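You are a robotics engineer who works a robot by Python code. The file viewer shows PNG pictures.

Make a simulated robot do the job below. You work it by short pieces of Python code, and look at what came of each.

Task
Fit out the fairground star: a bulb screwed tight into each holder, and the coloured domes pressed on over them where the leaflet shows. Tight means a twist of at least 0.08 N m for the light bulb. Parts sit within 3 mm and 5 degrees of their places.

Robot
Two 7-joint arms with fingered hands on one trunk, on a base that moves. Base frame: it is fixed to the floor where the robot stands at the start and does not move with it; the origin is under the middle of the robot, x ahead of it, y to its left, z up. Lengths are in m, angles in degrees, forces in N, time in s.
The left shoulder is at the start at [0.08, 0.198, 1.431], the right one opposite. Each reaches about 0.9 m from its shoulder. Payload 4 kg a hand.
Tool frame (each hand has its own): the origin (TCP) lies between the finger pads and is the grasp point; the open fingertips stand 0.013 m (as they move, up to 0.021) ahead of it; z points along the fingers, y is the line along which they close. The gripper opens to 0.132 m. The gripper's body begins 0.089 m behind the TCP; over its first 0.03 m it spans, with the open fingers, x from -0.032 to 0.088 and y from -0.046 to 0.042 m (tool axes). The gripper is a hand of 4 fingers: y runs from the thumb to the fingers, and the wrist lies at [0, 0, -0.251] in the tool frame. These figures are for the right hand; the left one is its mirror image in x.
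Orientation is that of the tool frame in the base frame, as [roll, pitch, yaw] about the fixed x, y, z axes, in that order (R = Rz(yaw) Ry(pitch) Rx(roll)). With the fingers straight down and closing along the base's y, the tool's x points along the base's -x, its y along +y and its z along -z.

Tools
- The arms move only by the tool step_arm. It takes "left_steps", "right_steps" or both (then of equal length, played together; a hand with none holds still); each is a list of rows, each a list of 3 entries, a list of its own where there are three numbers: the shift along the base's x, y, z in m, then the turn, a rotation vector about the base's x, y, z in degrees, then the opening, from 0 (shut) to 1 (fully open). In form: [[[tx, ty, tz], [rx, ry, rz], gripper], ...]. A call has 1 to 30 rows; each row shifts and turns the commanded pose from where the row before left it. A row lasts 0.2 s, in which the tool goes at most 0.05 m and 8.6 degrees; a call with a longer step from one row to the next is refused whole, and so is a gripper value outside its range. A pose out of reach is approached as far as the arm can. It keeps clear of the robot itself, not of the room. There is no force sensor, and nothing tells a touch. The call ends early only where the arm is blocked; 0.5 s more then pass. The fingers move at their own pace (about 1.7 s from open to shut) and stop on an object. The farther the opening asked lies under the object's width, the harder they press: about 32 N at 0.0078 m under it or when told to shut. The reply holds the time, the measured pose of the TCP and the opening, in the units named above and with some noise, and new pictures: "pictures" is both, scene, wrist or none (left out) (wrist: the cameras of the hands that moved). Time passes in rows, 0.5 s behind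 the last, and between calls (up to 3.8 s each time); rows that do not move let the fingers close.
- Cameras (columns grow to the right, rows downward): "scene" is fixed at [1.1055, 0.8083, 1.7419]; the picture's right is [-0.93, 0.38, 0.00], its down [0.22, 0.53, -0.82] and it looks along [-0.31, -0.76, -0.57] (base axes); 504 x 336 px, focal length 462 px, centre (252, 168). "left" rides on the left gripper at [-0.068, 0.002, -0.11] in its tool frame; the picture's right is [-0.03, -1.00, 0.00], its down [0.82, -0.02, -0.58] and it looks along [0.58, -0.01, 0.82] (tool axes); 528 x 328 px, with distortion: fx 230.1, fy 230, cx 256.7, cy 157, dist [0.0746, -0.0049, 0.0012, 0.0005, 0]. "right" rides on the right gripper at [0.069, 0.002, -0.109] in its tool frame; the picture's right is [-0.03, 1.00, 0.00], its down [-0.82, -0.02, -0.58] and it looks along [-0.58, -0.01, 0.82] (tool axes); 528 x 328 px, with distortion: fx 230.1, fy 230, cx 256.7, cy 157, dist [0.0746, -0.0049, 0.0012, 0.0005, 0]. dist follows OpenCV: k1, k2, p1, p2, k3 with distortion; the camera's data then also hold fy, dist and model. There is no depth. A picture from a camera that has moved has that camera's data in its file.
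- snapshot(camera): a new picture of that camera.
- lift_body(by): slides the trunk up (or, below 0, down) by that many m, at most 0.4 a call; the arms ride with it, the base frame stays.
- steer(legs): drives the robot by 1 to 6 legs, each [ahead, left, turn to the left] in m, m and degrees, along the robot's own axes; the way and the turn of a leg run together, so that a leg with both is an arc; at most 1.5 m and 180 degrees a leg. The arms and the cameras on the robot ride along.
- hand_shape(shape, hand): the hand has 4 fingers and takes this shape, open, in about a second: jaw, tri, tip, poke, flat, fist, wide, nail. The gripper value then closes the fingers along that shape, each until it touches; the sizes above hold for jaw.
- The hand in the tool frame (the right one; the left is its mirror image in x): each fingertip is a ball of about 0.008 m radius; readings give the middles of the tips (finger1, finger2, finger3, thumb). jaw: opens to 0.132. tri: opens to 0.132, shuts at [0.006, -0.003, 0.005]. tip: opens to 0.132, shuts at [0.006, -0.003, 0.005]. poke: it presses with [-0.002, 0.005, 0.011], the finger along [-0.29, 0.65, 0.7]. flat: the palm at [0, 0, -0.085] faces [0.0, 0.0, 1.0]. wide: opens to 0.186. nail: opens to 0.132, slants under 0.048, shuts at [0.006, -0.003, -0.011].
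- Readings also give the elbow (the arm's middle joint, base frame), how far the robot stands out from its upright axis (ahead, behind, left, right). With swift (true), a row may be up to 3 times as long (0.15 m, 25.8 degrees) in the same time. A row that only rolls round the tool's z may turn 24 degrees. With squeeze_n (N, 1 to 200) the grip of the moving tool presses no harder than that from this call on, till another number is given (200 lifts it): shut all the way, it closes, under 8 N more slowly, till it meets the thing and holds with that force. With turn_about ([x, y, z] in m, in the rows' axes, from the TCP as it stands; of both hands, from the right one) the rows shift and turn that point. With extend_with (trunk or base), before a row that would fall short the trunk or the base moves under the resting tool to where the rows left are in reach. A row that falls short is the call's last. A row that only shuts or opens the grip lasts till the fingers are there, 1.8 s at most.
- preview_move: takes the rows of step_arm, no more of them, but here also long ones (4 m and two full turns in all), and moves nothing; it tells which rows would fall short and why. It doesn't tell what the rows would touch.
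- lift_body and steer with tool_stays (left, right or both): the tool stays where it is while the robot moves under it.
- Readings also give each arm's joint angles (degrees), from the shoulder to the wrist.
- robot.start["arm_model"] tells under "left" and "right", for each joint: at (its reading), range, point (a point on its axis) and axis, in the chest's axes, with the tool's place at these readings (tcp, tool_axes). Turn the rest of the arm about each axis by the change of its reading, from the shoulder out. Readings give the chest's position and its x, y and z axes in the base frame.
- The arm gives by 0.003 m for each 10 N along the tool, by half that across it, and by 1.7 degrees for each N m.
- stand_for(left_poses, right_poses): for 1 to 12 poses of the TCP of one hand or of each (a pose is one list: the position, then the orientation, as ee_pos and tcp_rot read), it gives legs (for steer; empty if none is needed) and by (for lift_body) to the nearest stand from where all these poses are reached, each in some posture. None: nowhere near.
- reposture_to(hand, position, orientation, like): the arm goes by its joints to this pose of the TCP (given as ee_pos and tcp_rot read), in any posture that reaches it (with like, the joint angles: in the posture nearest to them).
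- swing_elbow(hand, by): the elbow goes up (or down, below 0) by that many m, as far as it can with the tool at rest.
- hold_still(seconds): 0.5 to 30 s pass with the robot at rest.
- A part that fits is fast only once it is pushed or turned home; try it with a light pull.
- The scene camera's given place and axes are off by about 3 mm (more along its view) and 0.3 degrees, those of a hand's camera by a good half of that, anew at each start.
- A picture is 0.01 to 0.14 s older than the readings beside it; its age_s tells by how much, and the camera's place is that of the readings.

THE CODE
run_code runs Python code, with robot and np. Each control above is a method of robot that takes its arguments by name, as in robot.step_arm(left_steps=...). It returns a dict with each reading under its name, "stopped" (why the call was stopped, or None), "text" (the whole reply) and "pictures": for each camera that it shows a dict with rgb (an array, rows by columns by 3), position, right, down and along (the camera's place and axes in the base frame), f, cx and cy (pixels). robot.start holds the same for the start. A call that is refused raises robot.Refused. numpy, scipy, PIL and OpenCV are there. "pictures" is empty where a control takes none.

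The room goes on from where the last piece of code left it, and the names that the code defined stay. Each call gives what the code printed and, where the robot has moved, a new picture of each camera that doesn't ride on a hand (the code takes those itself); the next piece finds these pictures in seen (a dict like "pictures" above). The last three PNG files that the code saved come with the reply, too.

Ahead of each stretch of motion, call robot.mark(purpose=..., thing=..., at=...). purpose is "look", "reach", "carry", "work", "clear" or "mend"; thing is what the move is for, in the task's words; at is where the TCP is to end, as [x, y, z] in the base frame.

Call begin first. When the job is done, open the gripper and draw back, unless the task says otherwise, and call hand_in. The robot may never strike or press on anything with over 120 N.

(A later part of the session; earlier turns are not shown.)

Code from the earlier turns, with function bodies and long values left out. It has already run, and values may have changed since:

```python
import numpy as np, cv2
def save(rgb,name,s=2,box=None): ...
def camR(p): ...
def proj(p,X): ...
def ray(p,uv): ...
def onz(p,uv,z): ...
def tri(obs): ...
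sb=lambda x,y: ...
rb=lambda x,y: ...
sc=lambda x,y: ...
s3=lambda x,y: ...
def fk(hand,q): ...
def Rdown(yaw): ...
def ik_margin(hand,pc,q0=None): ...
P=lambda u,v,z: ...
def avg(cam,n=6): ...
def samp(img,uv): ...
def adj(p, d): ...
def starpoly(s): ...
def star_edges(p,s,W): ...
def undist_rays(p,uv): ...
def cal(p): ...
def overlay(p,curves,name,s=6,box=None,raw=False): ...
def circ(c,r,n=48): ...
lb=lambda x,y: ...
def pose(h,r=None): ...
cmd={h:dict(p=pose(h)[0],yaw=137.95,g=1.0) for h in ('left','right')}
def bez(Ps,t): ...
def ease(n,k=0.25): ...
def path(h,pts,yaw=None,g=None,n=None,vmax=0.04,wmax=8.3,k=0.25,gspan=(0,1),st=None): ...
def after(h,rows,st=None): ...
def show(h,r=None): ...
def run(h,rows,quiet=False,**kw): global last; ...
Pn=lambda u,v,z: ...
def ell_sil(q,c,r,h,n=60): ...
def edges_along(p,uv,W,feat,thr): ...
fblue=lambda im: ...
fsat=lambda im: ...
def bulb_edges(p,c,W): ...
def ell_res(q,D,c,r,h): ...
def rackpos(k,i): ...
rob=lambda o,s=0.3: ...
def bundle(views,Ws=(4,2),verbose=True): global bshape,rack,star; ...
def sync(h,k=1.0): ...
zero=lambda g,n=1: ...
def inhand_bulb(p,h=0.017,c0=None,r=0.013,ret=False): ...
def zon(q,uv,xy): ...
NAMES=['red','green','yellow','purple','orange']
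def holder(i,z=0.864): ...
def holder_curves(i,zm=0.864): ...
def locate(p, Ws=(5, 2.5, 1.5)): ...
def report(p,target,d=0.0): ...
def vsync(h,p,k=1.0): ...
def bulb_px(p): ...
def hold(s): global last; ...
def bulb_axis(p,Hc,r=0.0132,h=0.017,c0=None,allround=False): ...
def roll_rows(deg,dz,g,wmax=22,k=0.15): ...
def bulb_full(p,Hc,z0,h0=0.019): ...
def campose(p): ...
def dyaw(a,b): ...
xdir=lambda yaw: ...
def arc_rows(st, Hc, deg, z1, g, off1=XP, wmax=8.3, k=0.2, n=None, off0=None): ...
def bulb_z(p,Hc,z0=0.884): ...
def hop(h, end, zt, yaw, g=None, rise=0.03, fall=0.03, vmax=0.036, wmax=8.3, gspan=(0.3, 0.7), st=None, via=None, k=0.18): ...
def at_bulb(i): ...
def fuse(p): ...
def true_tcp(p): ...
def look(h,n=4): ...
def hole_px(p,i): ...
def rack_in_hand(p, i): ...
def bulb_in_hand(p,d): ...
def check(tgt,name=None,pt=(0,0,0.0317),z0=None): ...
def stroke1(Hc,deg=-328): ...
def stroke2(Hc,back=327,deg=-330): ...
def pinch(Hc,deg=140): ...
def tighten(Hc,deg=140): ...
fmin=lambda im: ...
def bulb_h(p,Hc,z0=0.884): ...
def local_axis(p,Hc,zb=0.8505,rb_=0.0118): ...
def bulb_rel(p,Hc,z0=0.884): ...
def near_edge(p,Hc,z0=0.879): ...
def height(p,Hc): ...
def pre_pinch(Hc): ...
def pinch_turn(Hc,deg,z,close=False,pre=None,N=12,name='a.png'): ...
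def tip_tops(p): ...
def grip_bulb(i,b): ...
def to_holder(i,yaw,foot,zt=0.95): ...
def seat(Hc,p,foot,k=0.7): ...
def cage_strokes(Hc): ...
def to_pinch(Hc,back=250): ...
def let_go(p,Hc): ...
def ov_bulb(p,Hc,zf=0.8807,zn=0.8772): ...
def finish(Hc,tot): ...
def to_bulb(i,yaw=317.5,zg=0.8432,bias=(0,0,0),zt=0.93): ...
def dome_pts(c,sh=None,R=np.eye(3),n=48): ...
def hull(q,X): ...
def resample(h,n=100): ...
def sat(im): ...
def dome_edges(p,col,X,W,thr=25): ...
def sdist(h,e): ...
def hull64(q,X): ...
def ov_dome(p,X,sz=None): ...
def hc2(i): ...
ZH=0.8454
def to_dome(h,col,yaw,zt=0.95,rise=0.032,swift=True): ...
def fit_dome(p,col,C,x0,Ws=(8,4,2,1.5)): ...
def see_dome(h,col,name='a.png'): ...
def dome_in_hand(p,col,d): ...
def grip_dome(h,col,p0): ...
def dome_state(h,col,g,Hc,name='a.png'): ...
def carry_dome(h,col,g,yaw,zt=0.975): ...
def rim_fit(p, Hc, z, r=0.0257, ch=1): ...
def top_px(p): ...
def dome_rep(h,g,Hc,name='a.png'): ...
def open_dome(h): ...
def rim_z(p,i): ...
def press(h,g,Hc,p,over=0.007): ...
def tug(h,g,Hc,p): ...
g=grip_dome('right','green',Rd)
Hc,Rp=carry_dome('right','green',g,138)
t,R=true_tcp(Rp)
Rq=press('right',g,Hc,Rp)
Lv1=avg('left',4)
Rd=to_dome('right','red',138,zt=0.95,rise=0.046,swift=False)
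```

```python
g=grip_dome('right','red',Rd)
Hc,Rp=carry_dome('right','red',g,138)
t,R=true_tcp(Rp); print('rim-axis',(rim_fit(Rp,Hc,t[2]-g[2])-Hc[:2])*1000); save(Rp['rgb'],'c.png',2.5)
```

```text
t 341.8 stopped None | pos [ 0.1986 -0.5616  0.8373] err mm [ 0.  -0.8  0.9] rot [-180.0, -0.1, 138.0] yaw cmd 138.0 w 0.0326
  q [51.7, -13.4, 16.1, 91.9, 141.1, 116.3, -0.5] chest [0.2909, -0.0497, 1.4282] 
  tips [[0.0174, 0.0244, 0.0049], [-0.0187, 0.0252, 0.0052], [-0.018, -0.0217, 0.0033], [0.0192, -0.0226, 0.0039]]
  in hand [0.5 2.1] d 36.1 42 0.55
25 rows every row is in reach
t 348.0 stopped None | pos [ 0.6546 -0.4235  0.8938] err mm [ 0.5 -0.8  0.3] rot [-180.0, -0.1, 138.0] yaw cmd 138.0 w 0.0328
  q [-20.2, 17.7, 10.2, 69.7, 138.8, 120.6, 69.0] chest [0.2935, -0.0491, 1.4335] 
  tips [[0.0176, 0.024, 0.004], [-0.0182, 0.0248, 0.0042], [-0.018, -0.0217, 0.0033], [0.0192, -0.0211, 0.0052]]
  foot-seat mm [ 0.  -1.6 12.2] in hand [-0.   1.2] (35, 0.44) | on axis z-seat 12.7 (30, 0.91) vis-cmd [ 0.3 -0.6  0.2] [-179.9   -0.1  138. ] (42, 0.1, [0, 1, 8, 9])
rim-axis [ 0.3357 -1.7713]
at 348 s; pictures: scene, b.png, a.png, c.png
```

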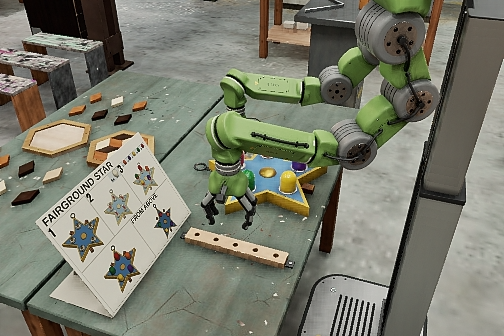

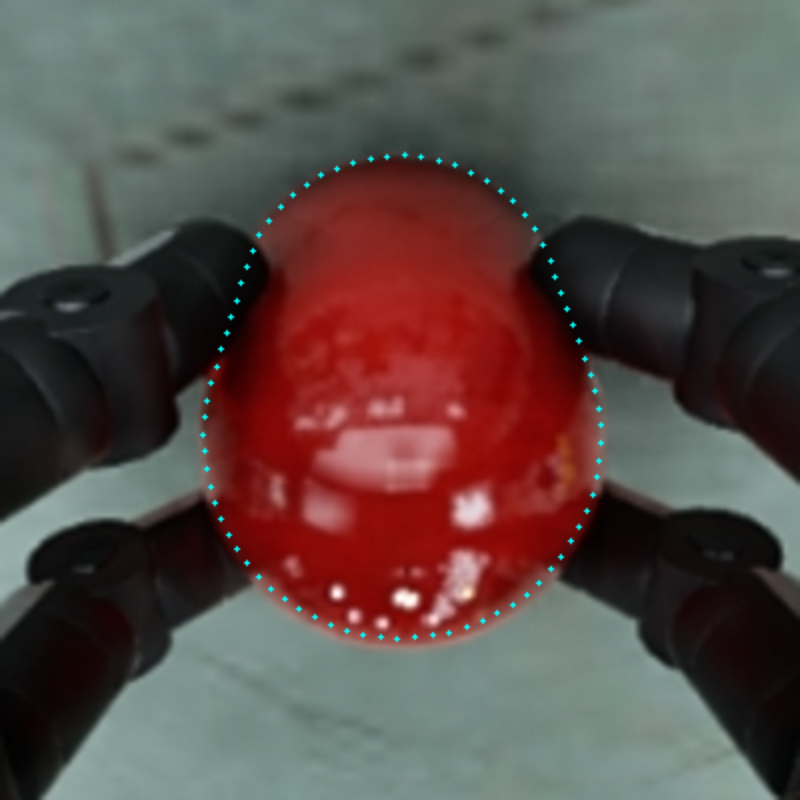

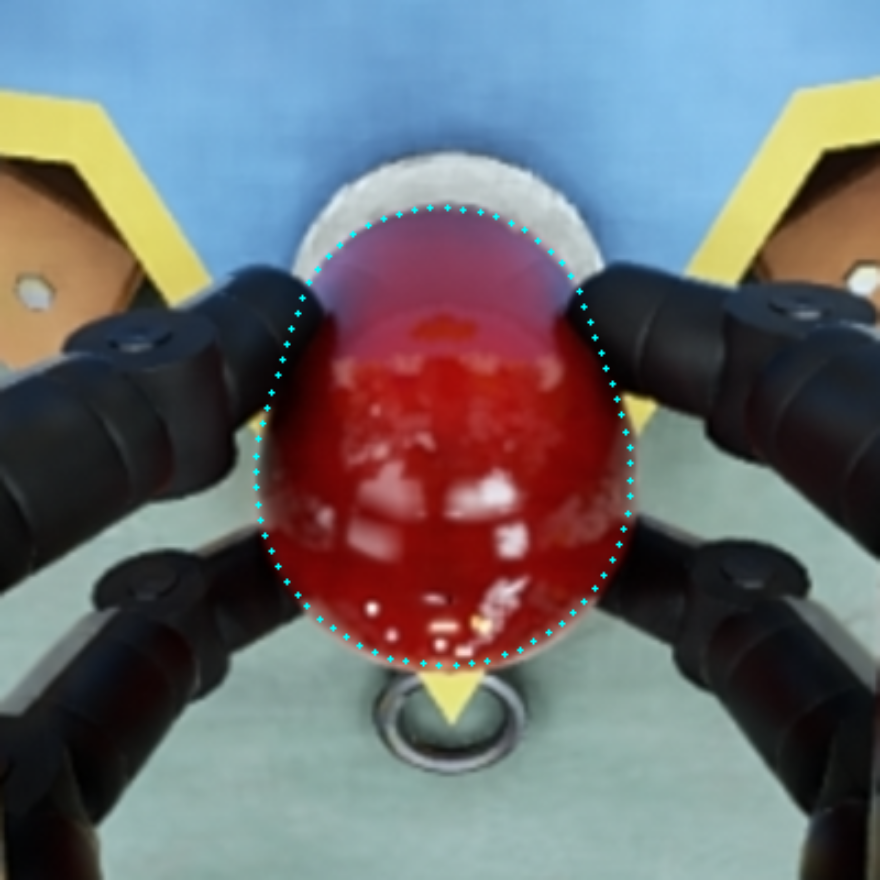

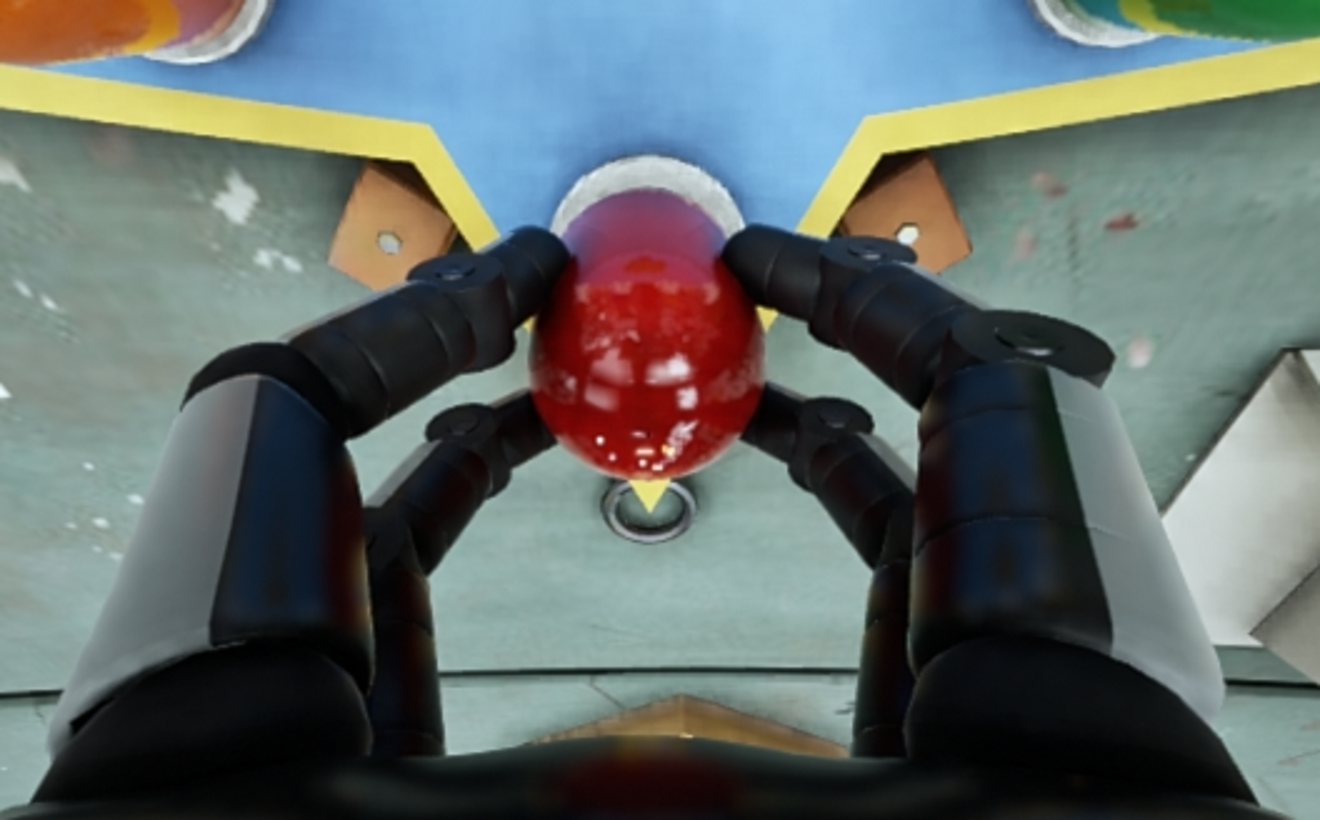

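```python
Rq=press('right',g,Hc,Rp)
if true_tcp(Rq)[0][2]-g[2]-ZH<0.0015: Rr=tug('right',g,Hc,Rq)
Lv1=avg('left',4); save(Lv1['rgb'],'c.png',8,(160,210,340,310))
```

```text
foot z-seat -0.9 (reading -1.4) rim-axis [1.5 2. ] top px 191.61 vis-cmd [ 0.2 -0.   6.1] (39, 0.1, [0, 1, 8, 9])
  foot z-seat 2.8 (reading 2.7) rim-axis [-0.6  0.5] top px 187.63 vis-cmd [-0.8  0.8  0.9] (39, 0.11, [0, 1, 8, 9])
at 352 s; pictures: scene, a.png, b.png, c.png
```

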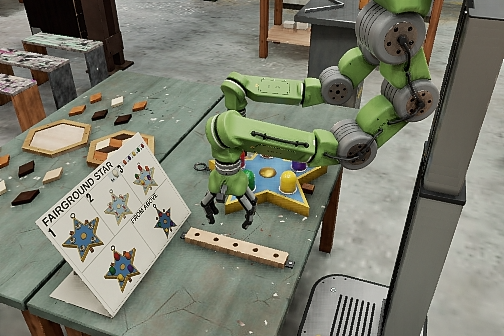

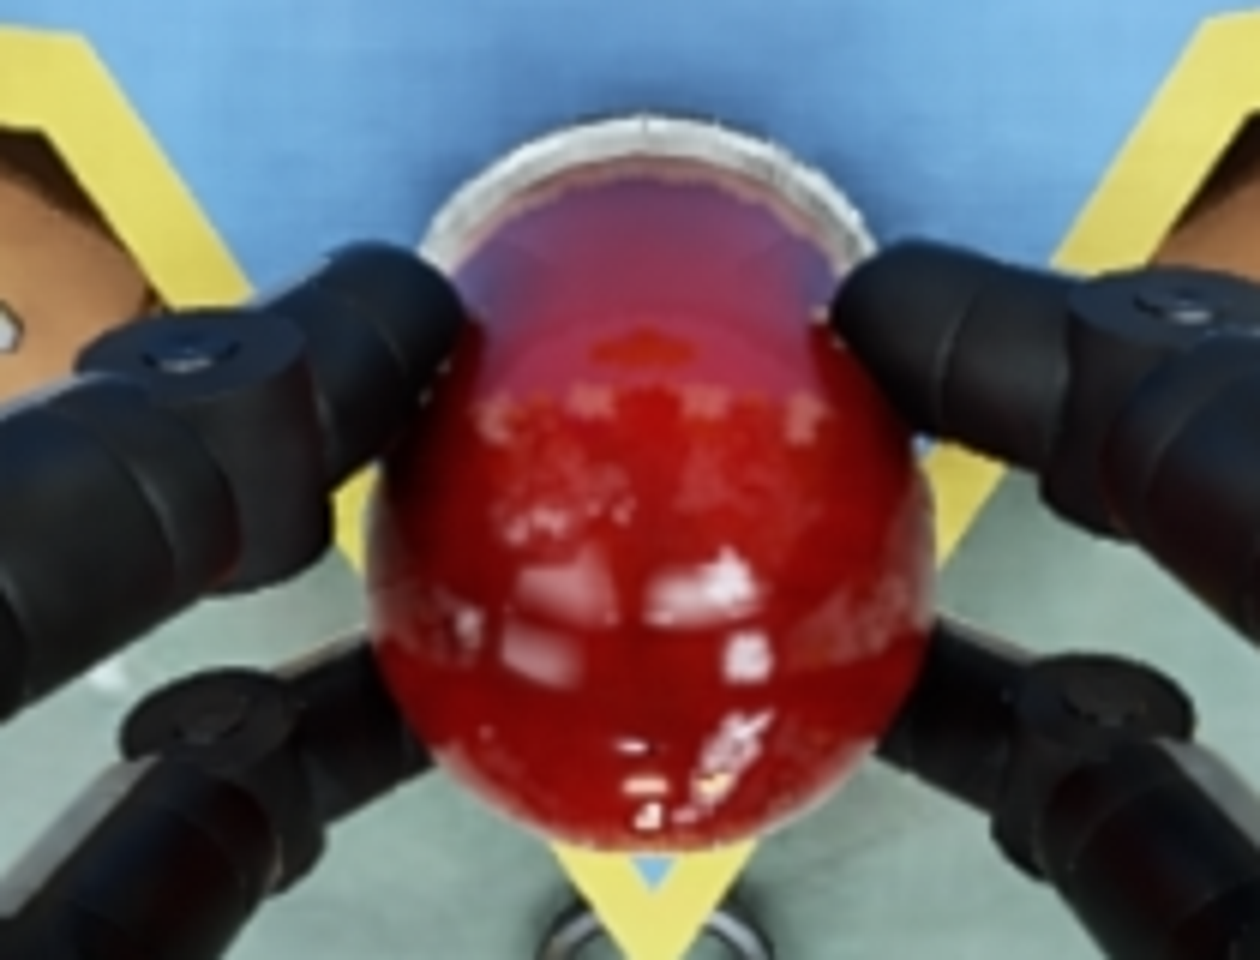

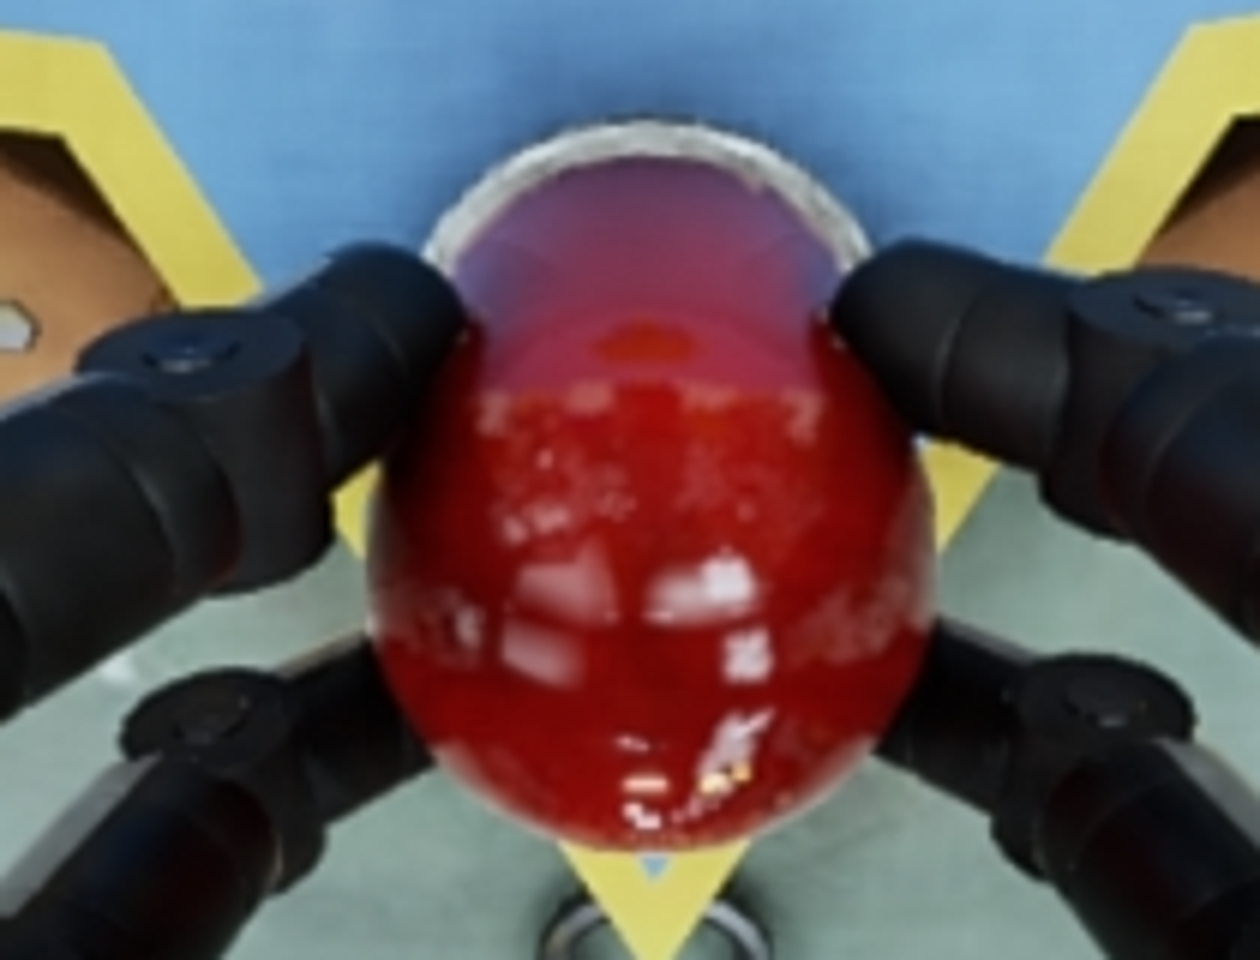

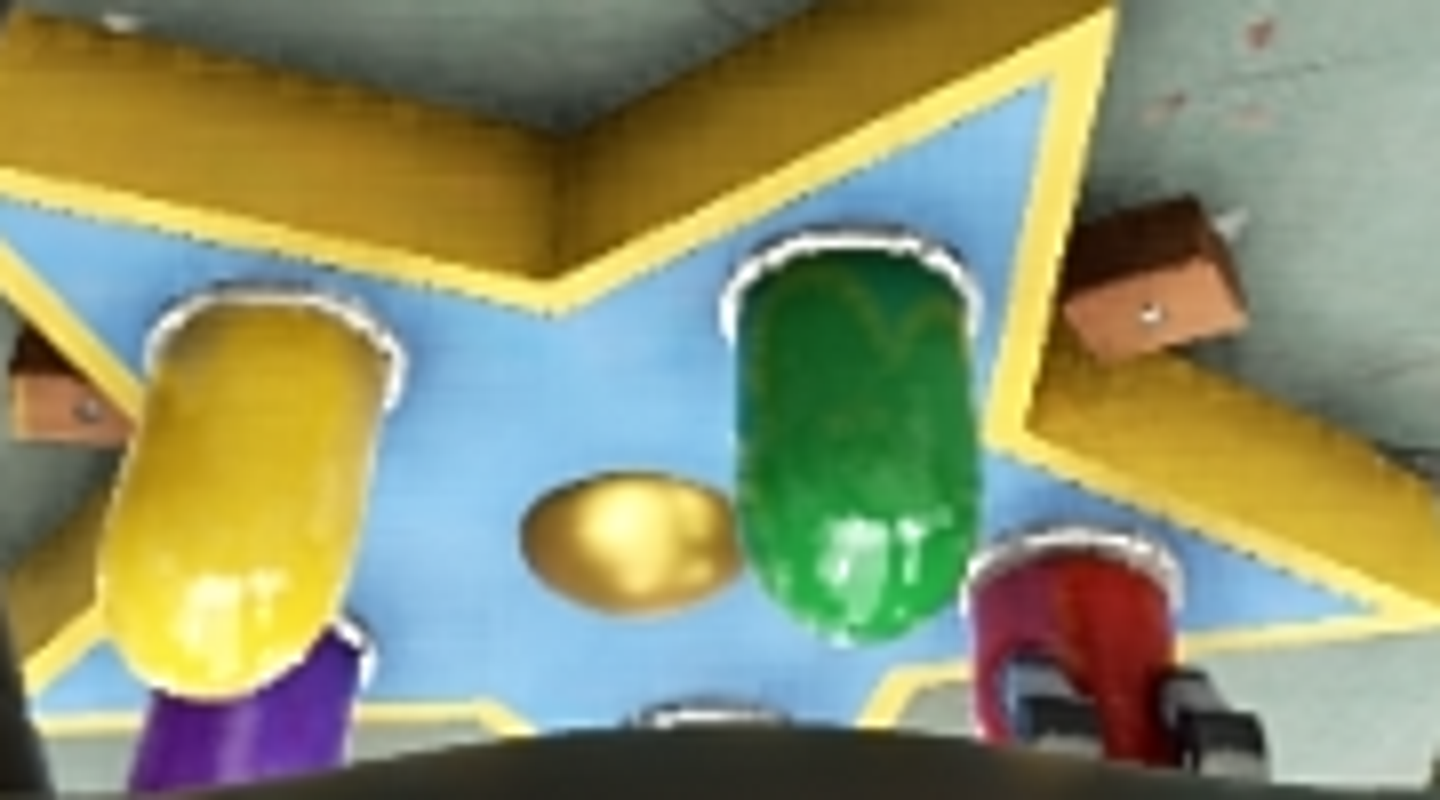

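```python
robot.mark(purpose='mend',thing='red dome',at=[float(Hc[0]),float(Hc[1]),float(ZH+g[2])])
vsync('right',Rr,0.8)
zh=true_tcp(Rq)[0][2]
dz=zh-0.009-cmd['right']['p'][2]; d=np.r_[0.5*(true_tcp(Rq)[0]-cmd['right']['p'])[:2],0]
run('right',[[list(map(float,(d if i==0 else 0*d)+[0,0,dz*f])),[0.,0.,0.],0.0] for i,f in enumerate([0.15,0.22,0.22,0.2,0.14,0.07])],quiet=True)
Rq2=dome_rep('right',g,Hc)
up=zh+0.0005+0.0016-cmd['right']['p'][2]
run('right',[[[0,0,float(up*f)],[0,0,0],0.0] for f in (0.35,0.3,0.2,0.1,0.05)],quiet=True)
Rr2=dome_rep('right',g,Hc,'b.png')
Lv1=avg('left',4); save(Lv1['rgb'],'c.png',8,(160,210,340,310))
```

```text
foot z-seat -1.4 (reading -1.1) rim-axis [1.6 1.7] top px 192.55 vis-cmd [ 0.4 -0.4  8.5] (39, 0.1, [0, 1, 8, 9])
  foot z-seat -0.7 (reading -1.7) rim-axis [0.4 0.2] top px 188.3 vis-cmd [ 0.4 -0.5 -1.9] (39, 0.1, [0, 1, 8, 9])
at 354 s; pictures: scene, a.png, b.png, c.png
```

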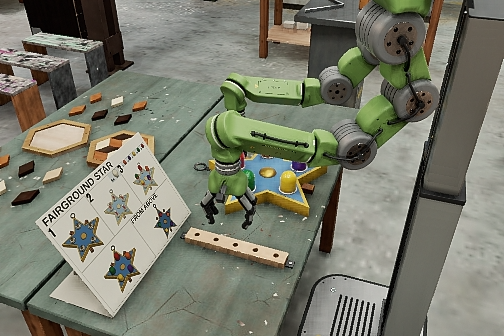

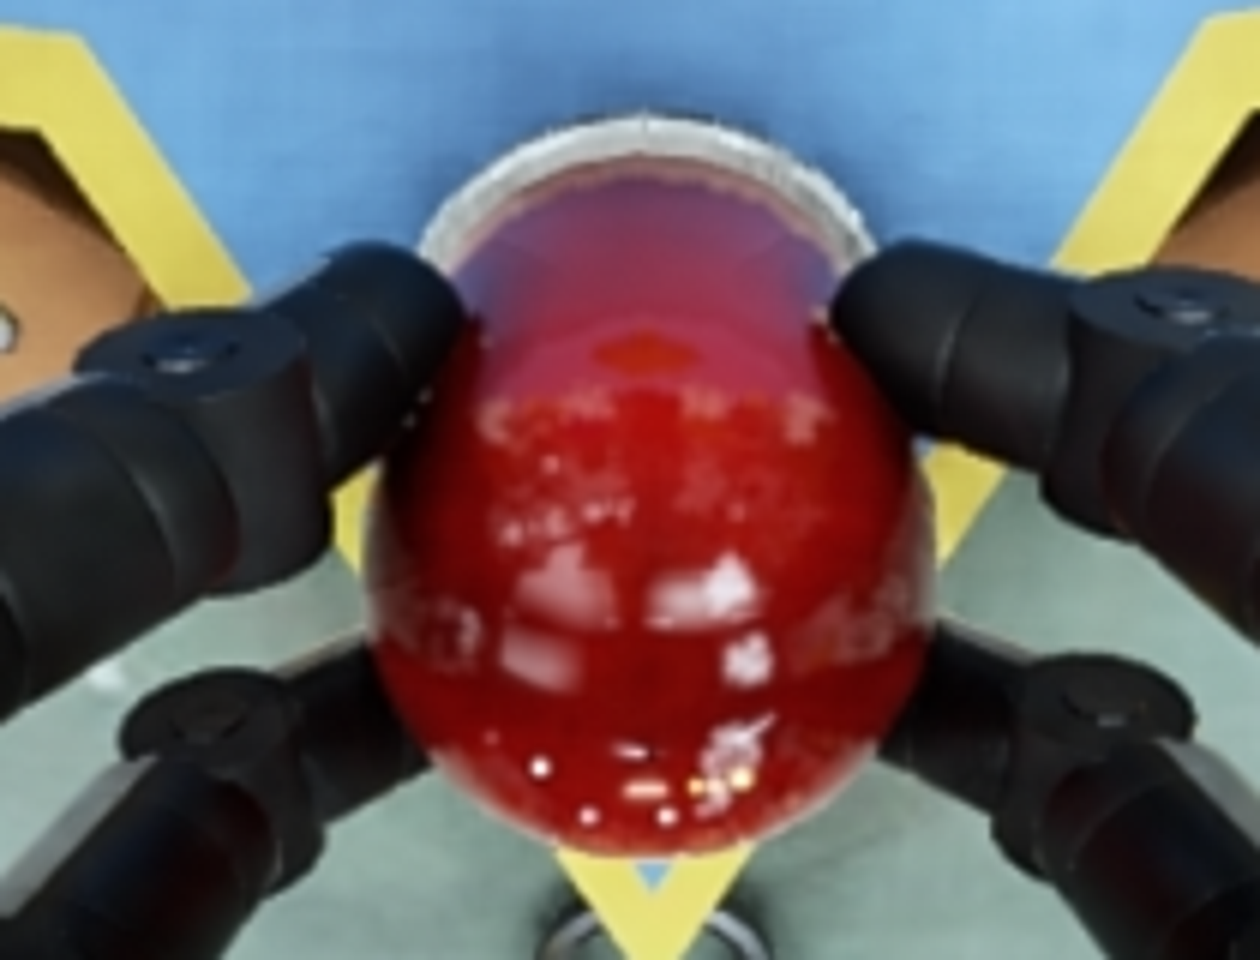

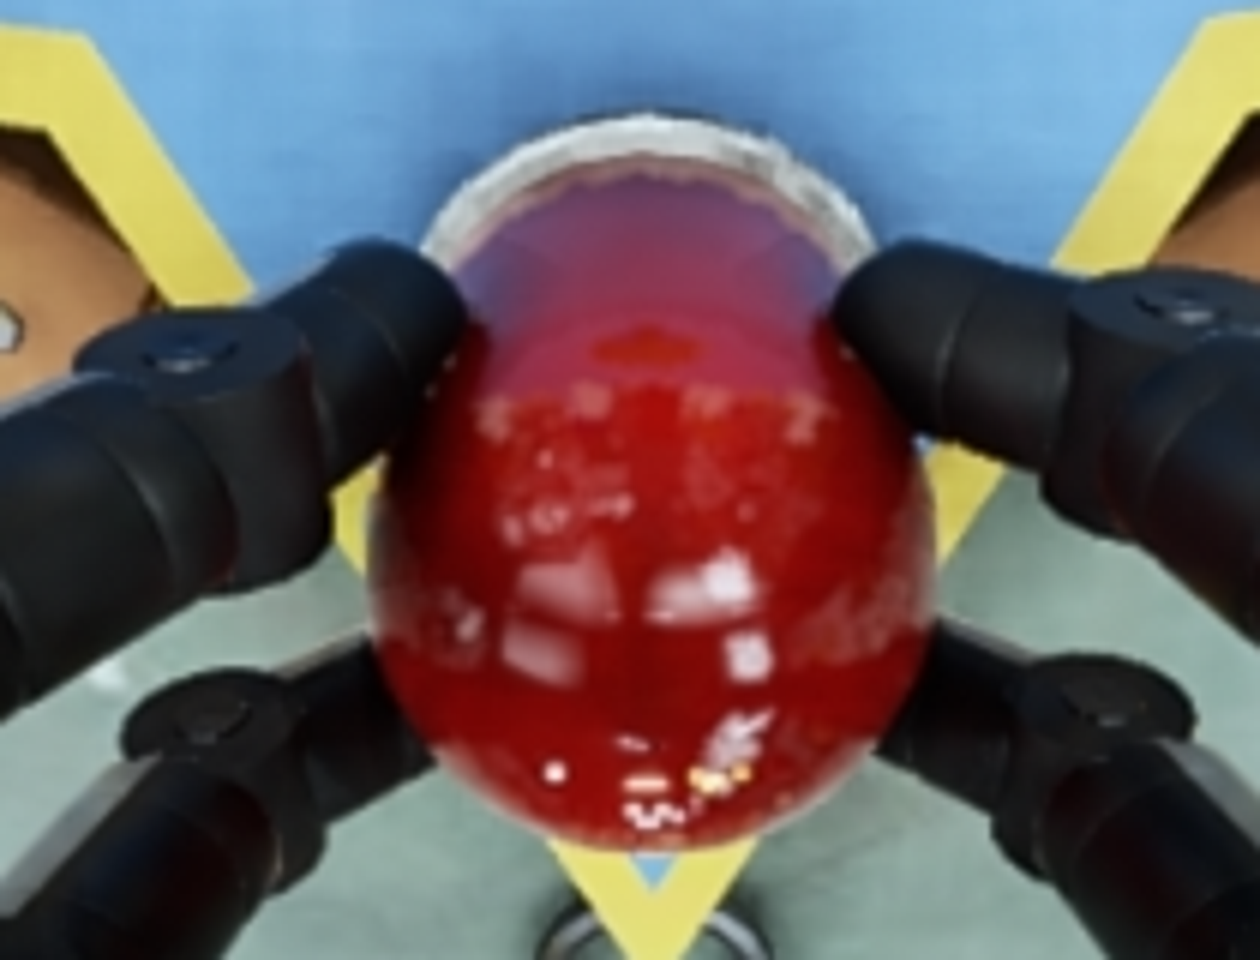

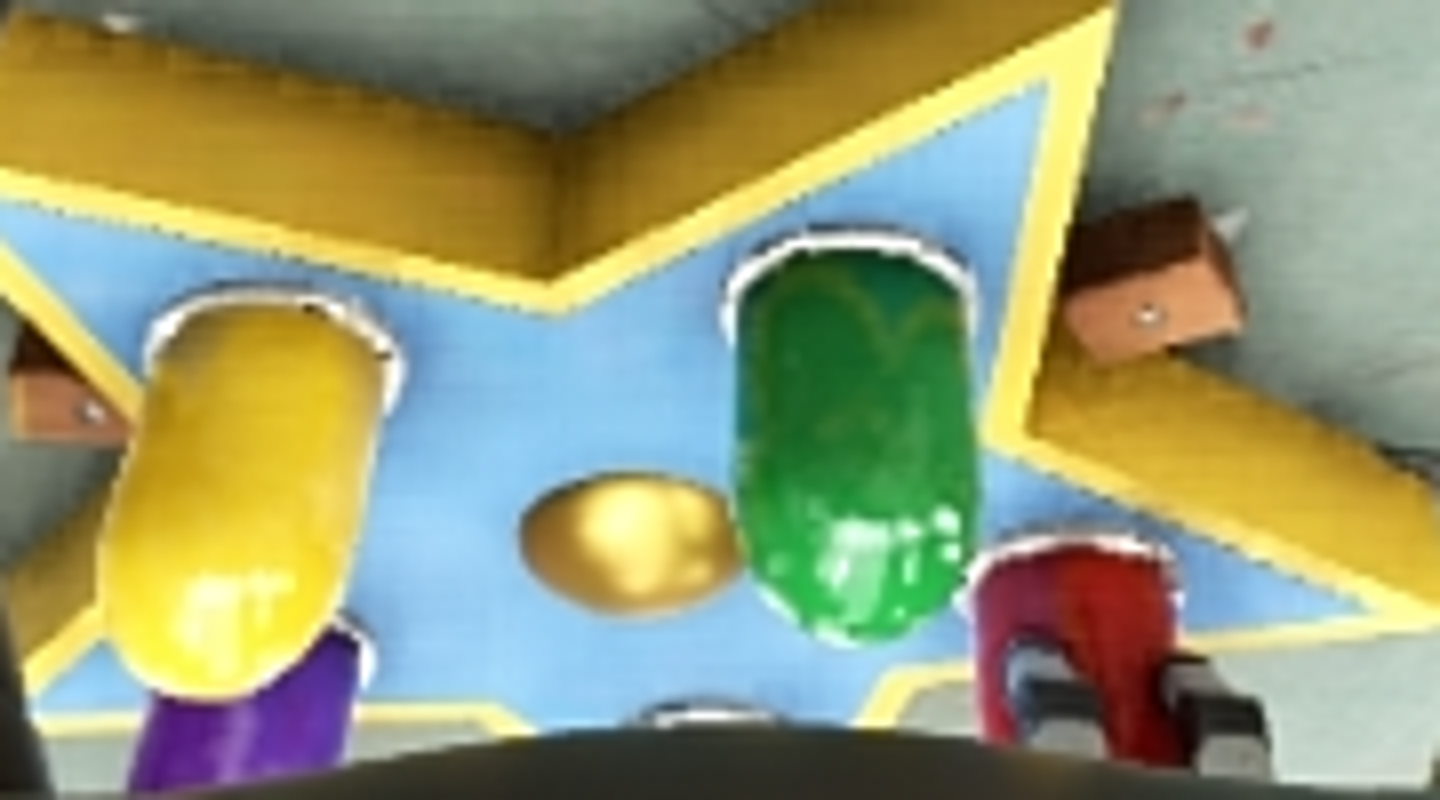

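```python
open_dome('right')
e=np.array([0.475,-0.60,1.0])
robot.mark(purpose='clear',thing='red dome',at=[float(v) for v in e])
rows=hop('right',e,1.0,240,g=1.0,rise=0.046,fall=0.0,vmax=0.04,gspan=(0.3,1.0)); pv=robot.preview_move(right_steps=rows)['text']; print(len(rows),pv.split('\n')[0]); assert pv.startswith('every row')
run('right',rows)
Rf=look('right',8); locate(Rf); Lf=look('left',8); locate(Lf); Sf=avg('scene',10)
def marks(p):
    q=cal(p); out=[]
    for i in range(5):
        X=dome_pts(holder(i,ZH),(0.0256,0.0642,0.026)); uv=proj(q,X); idx=cv2.convexHull(uv.astype(np.float32),returnPoints=False).ravel(); out.append(X[idx]); out.append(circ(holder(i,ZH),0.0256,24))
    return out
overlay(Rf,marks(Rf),'a.png',5,(120,100,420,320)); overlay(Lf,marks(Lf),'b.png',7,(150,190,360,320)); save(Sf['rgb'],'c.png',3)
for p,n_ in ((Rf,'right'),(Lf,'left')):
    for i in range(5):
        try: print(n_,NAMES[i],rim_z(p,i))
        except Exception as ex: print(n_,NAMES[i],'not seen')
```

```text
20 every row is in reach
t 360.3 stopped None | pos [ 0.4754 -0.5994  0.9991] err mm [ 0.4  0.6 -0.9] rot [179.8, 0.1, -120.1] yaw cmd -120.0 w 0.1312
  q [11.9, -5.4, 54.9, 60.0, 125.1, 141.3, -78.7] chest [0.2919, -0.0499, 1.434] 
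  tips [[0.0179, 0.0742, 0.0056], [-0.0178, 0.0741, 0.0047], [-0.018, -0.0738, 0.0058], [0.0182, -0.0747, 0.0047]]
right red (1.01, -0.18)
right green (1.42, -0.19)
right yellow (1.69, -0.9)
right purple (1.12, 0.12)
right orange (0.78, 0.08)
left red (1.1, 0.79)
left green (1.17, -0.74)
left yellow (0.7, 0.84)
left purple (1.6, 3.15)
left orange (0.61, 2.04)
at 360 s; pictures: scene, a.png, b.png, c.png
```

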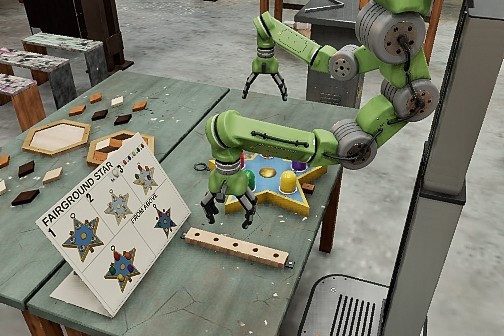

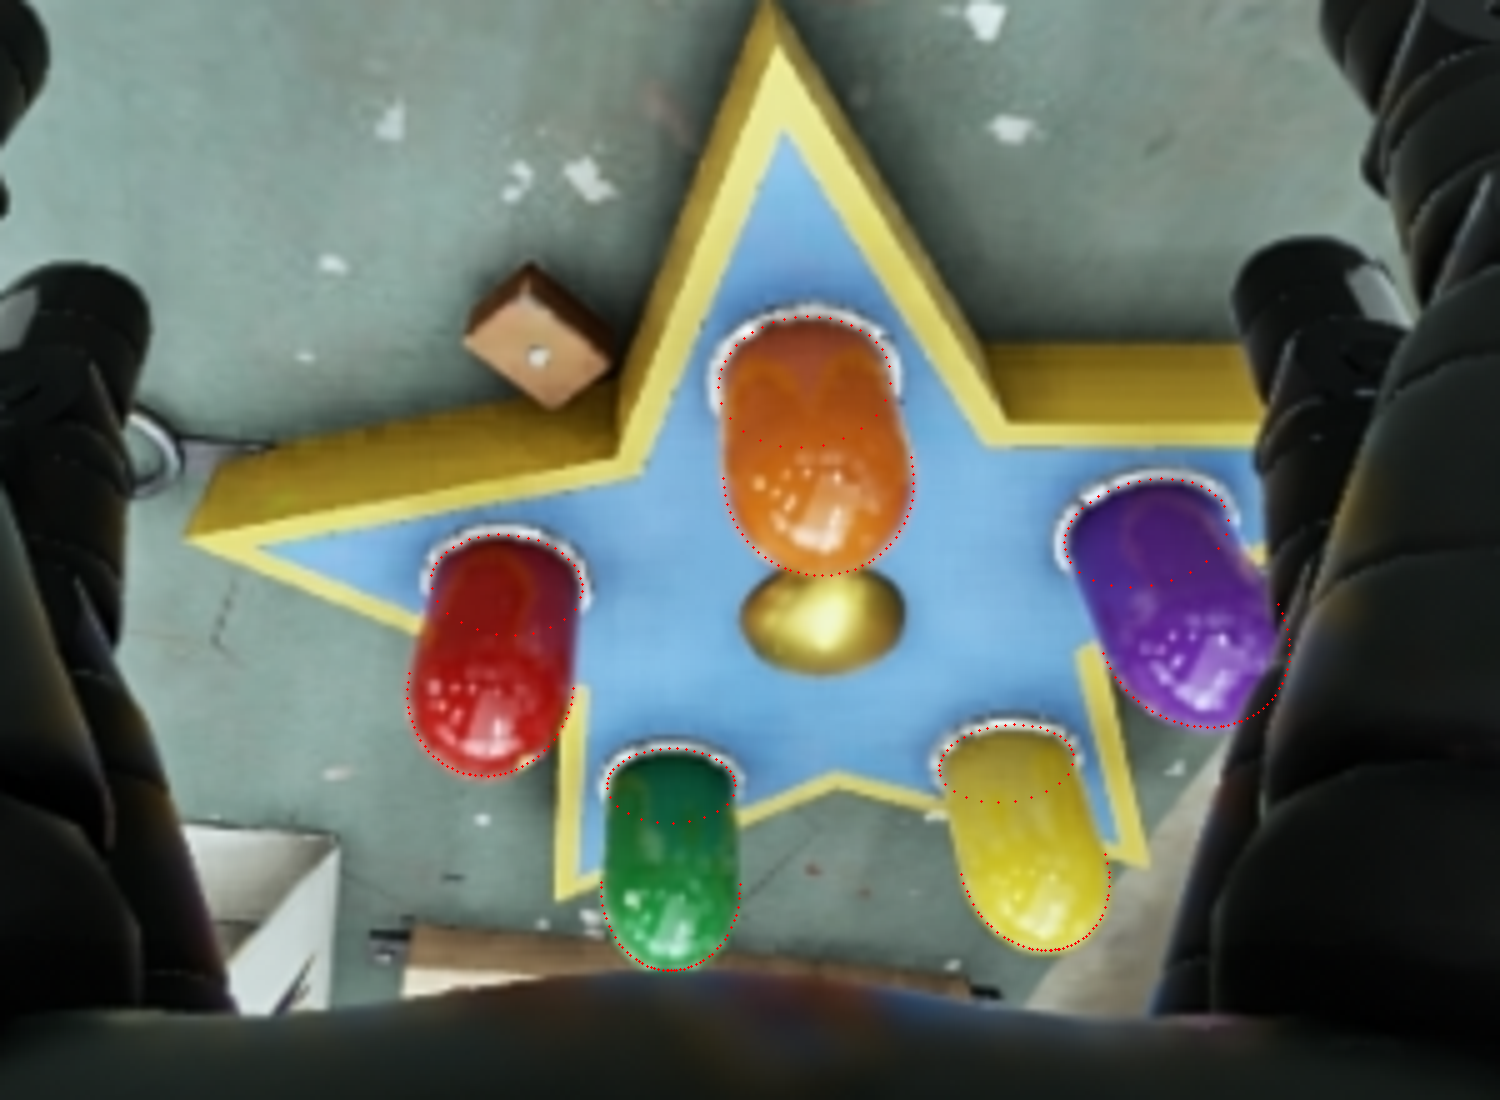

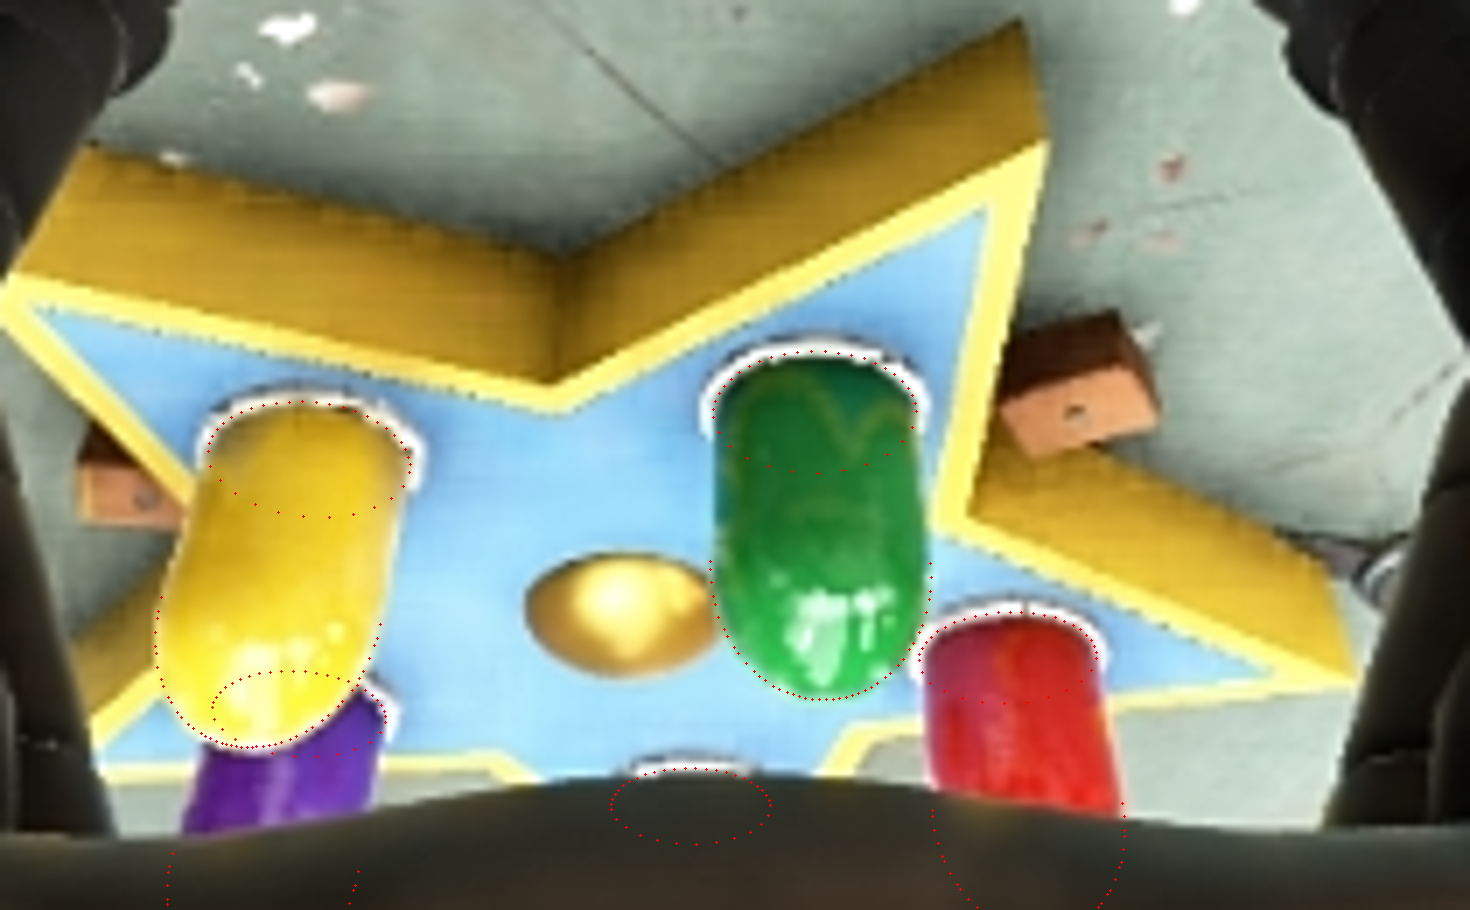

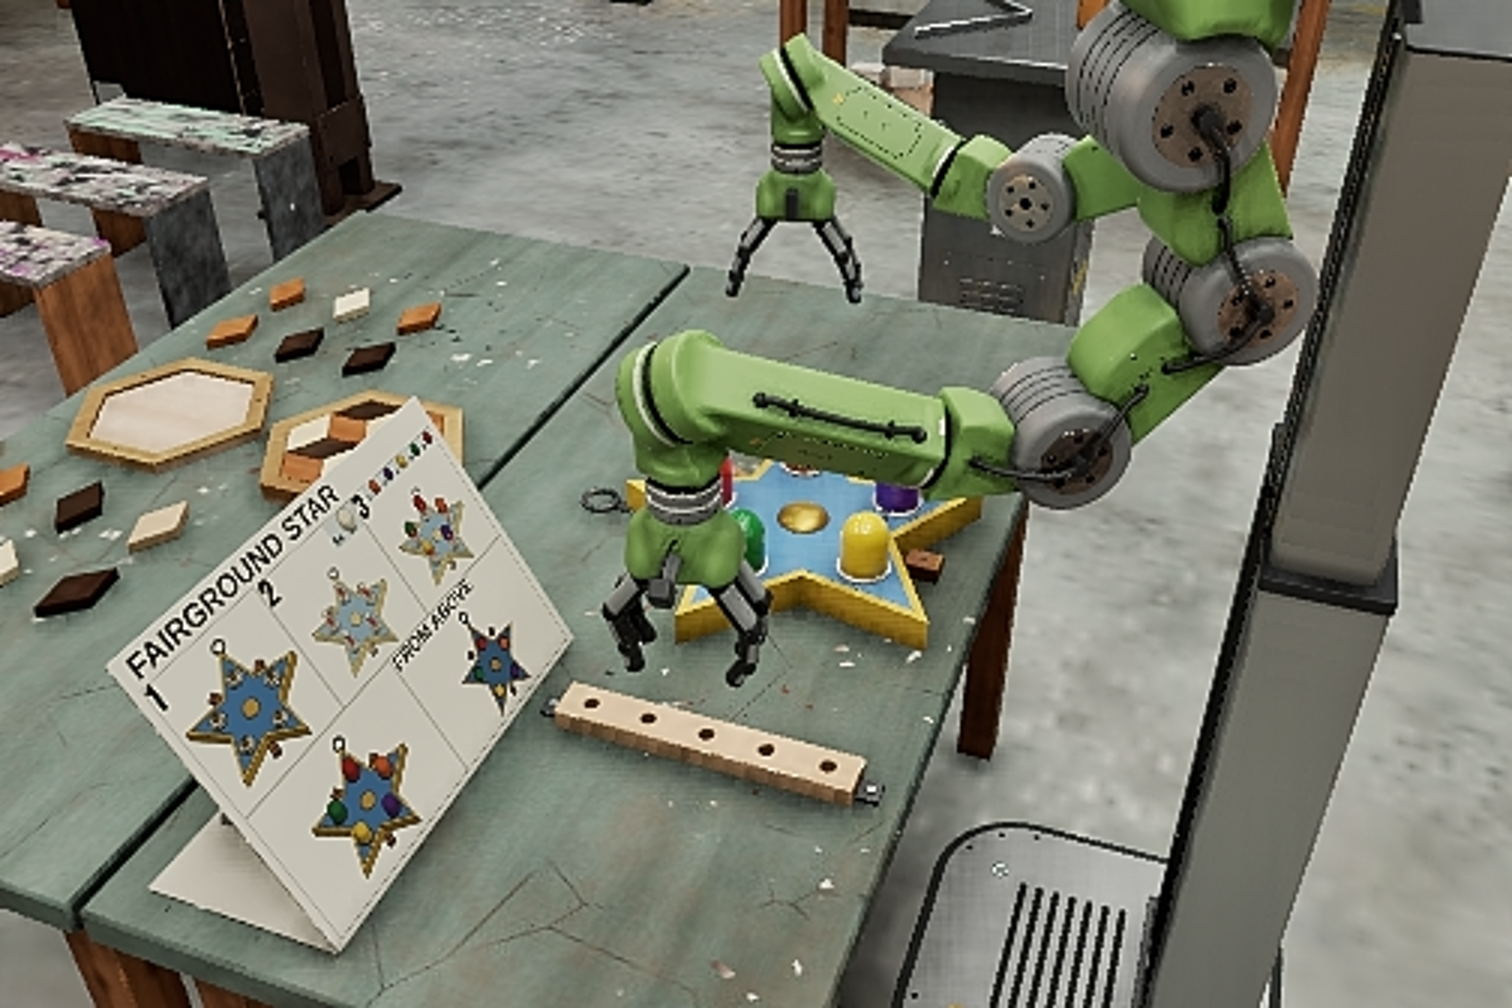

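Request:
hand_in()

```text
Handed in.
```

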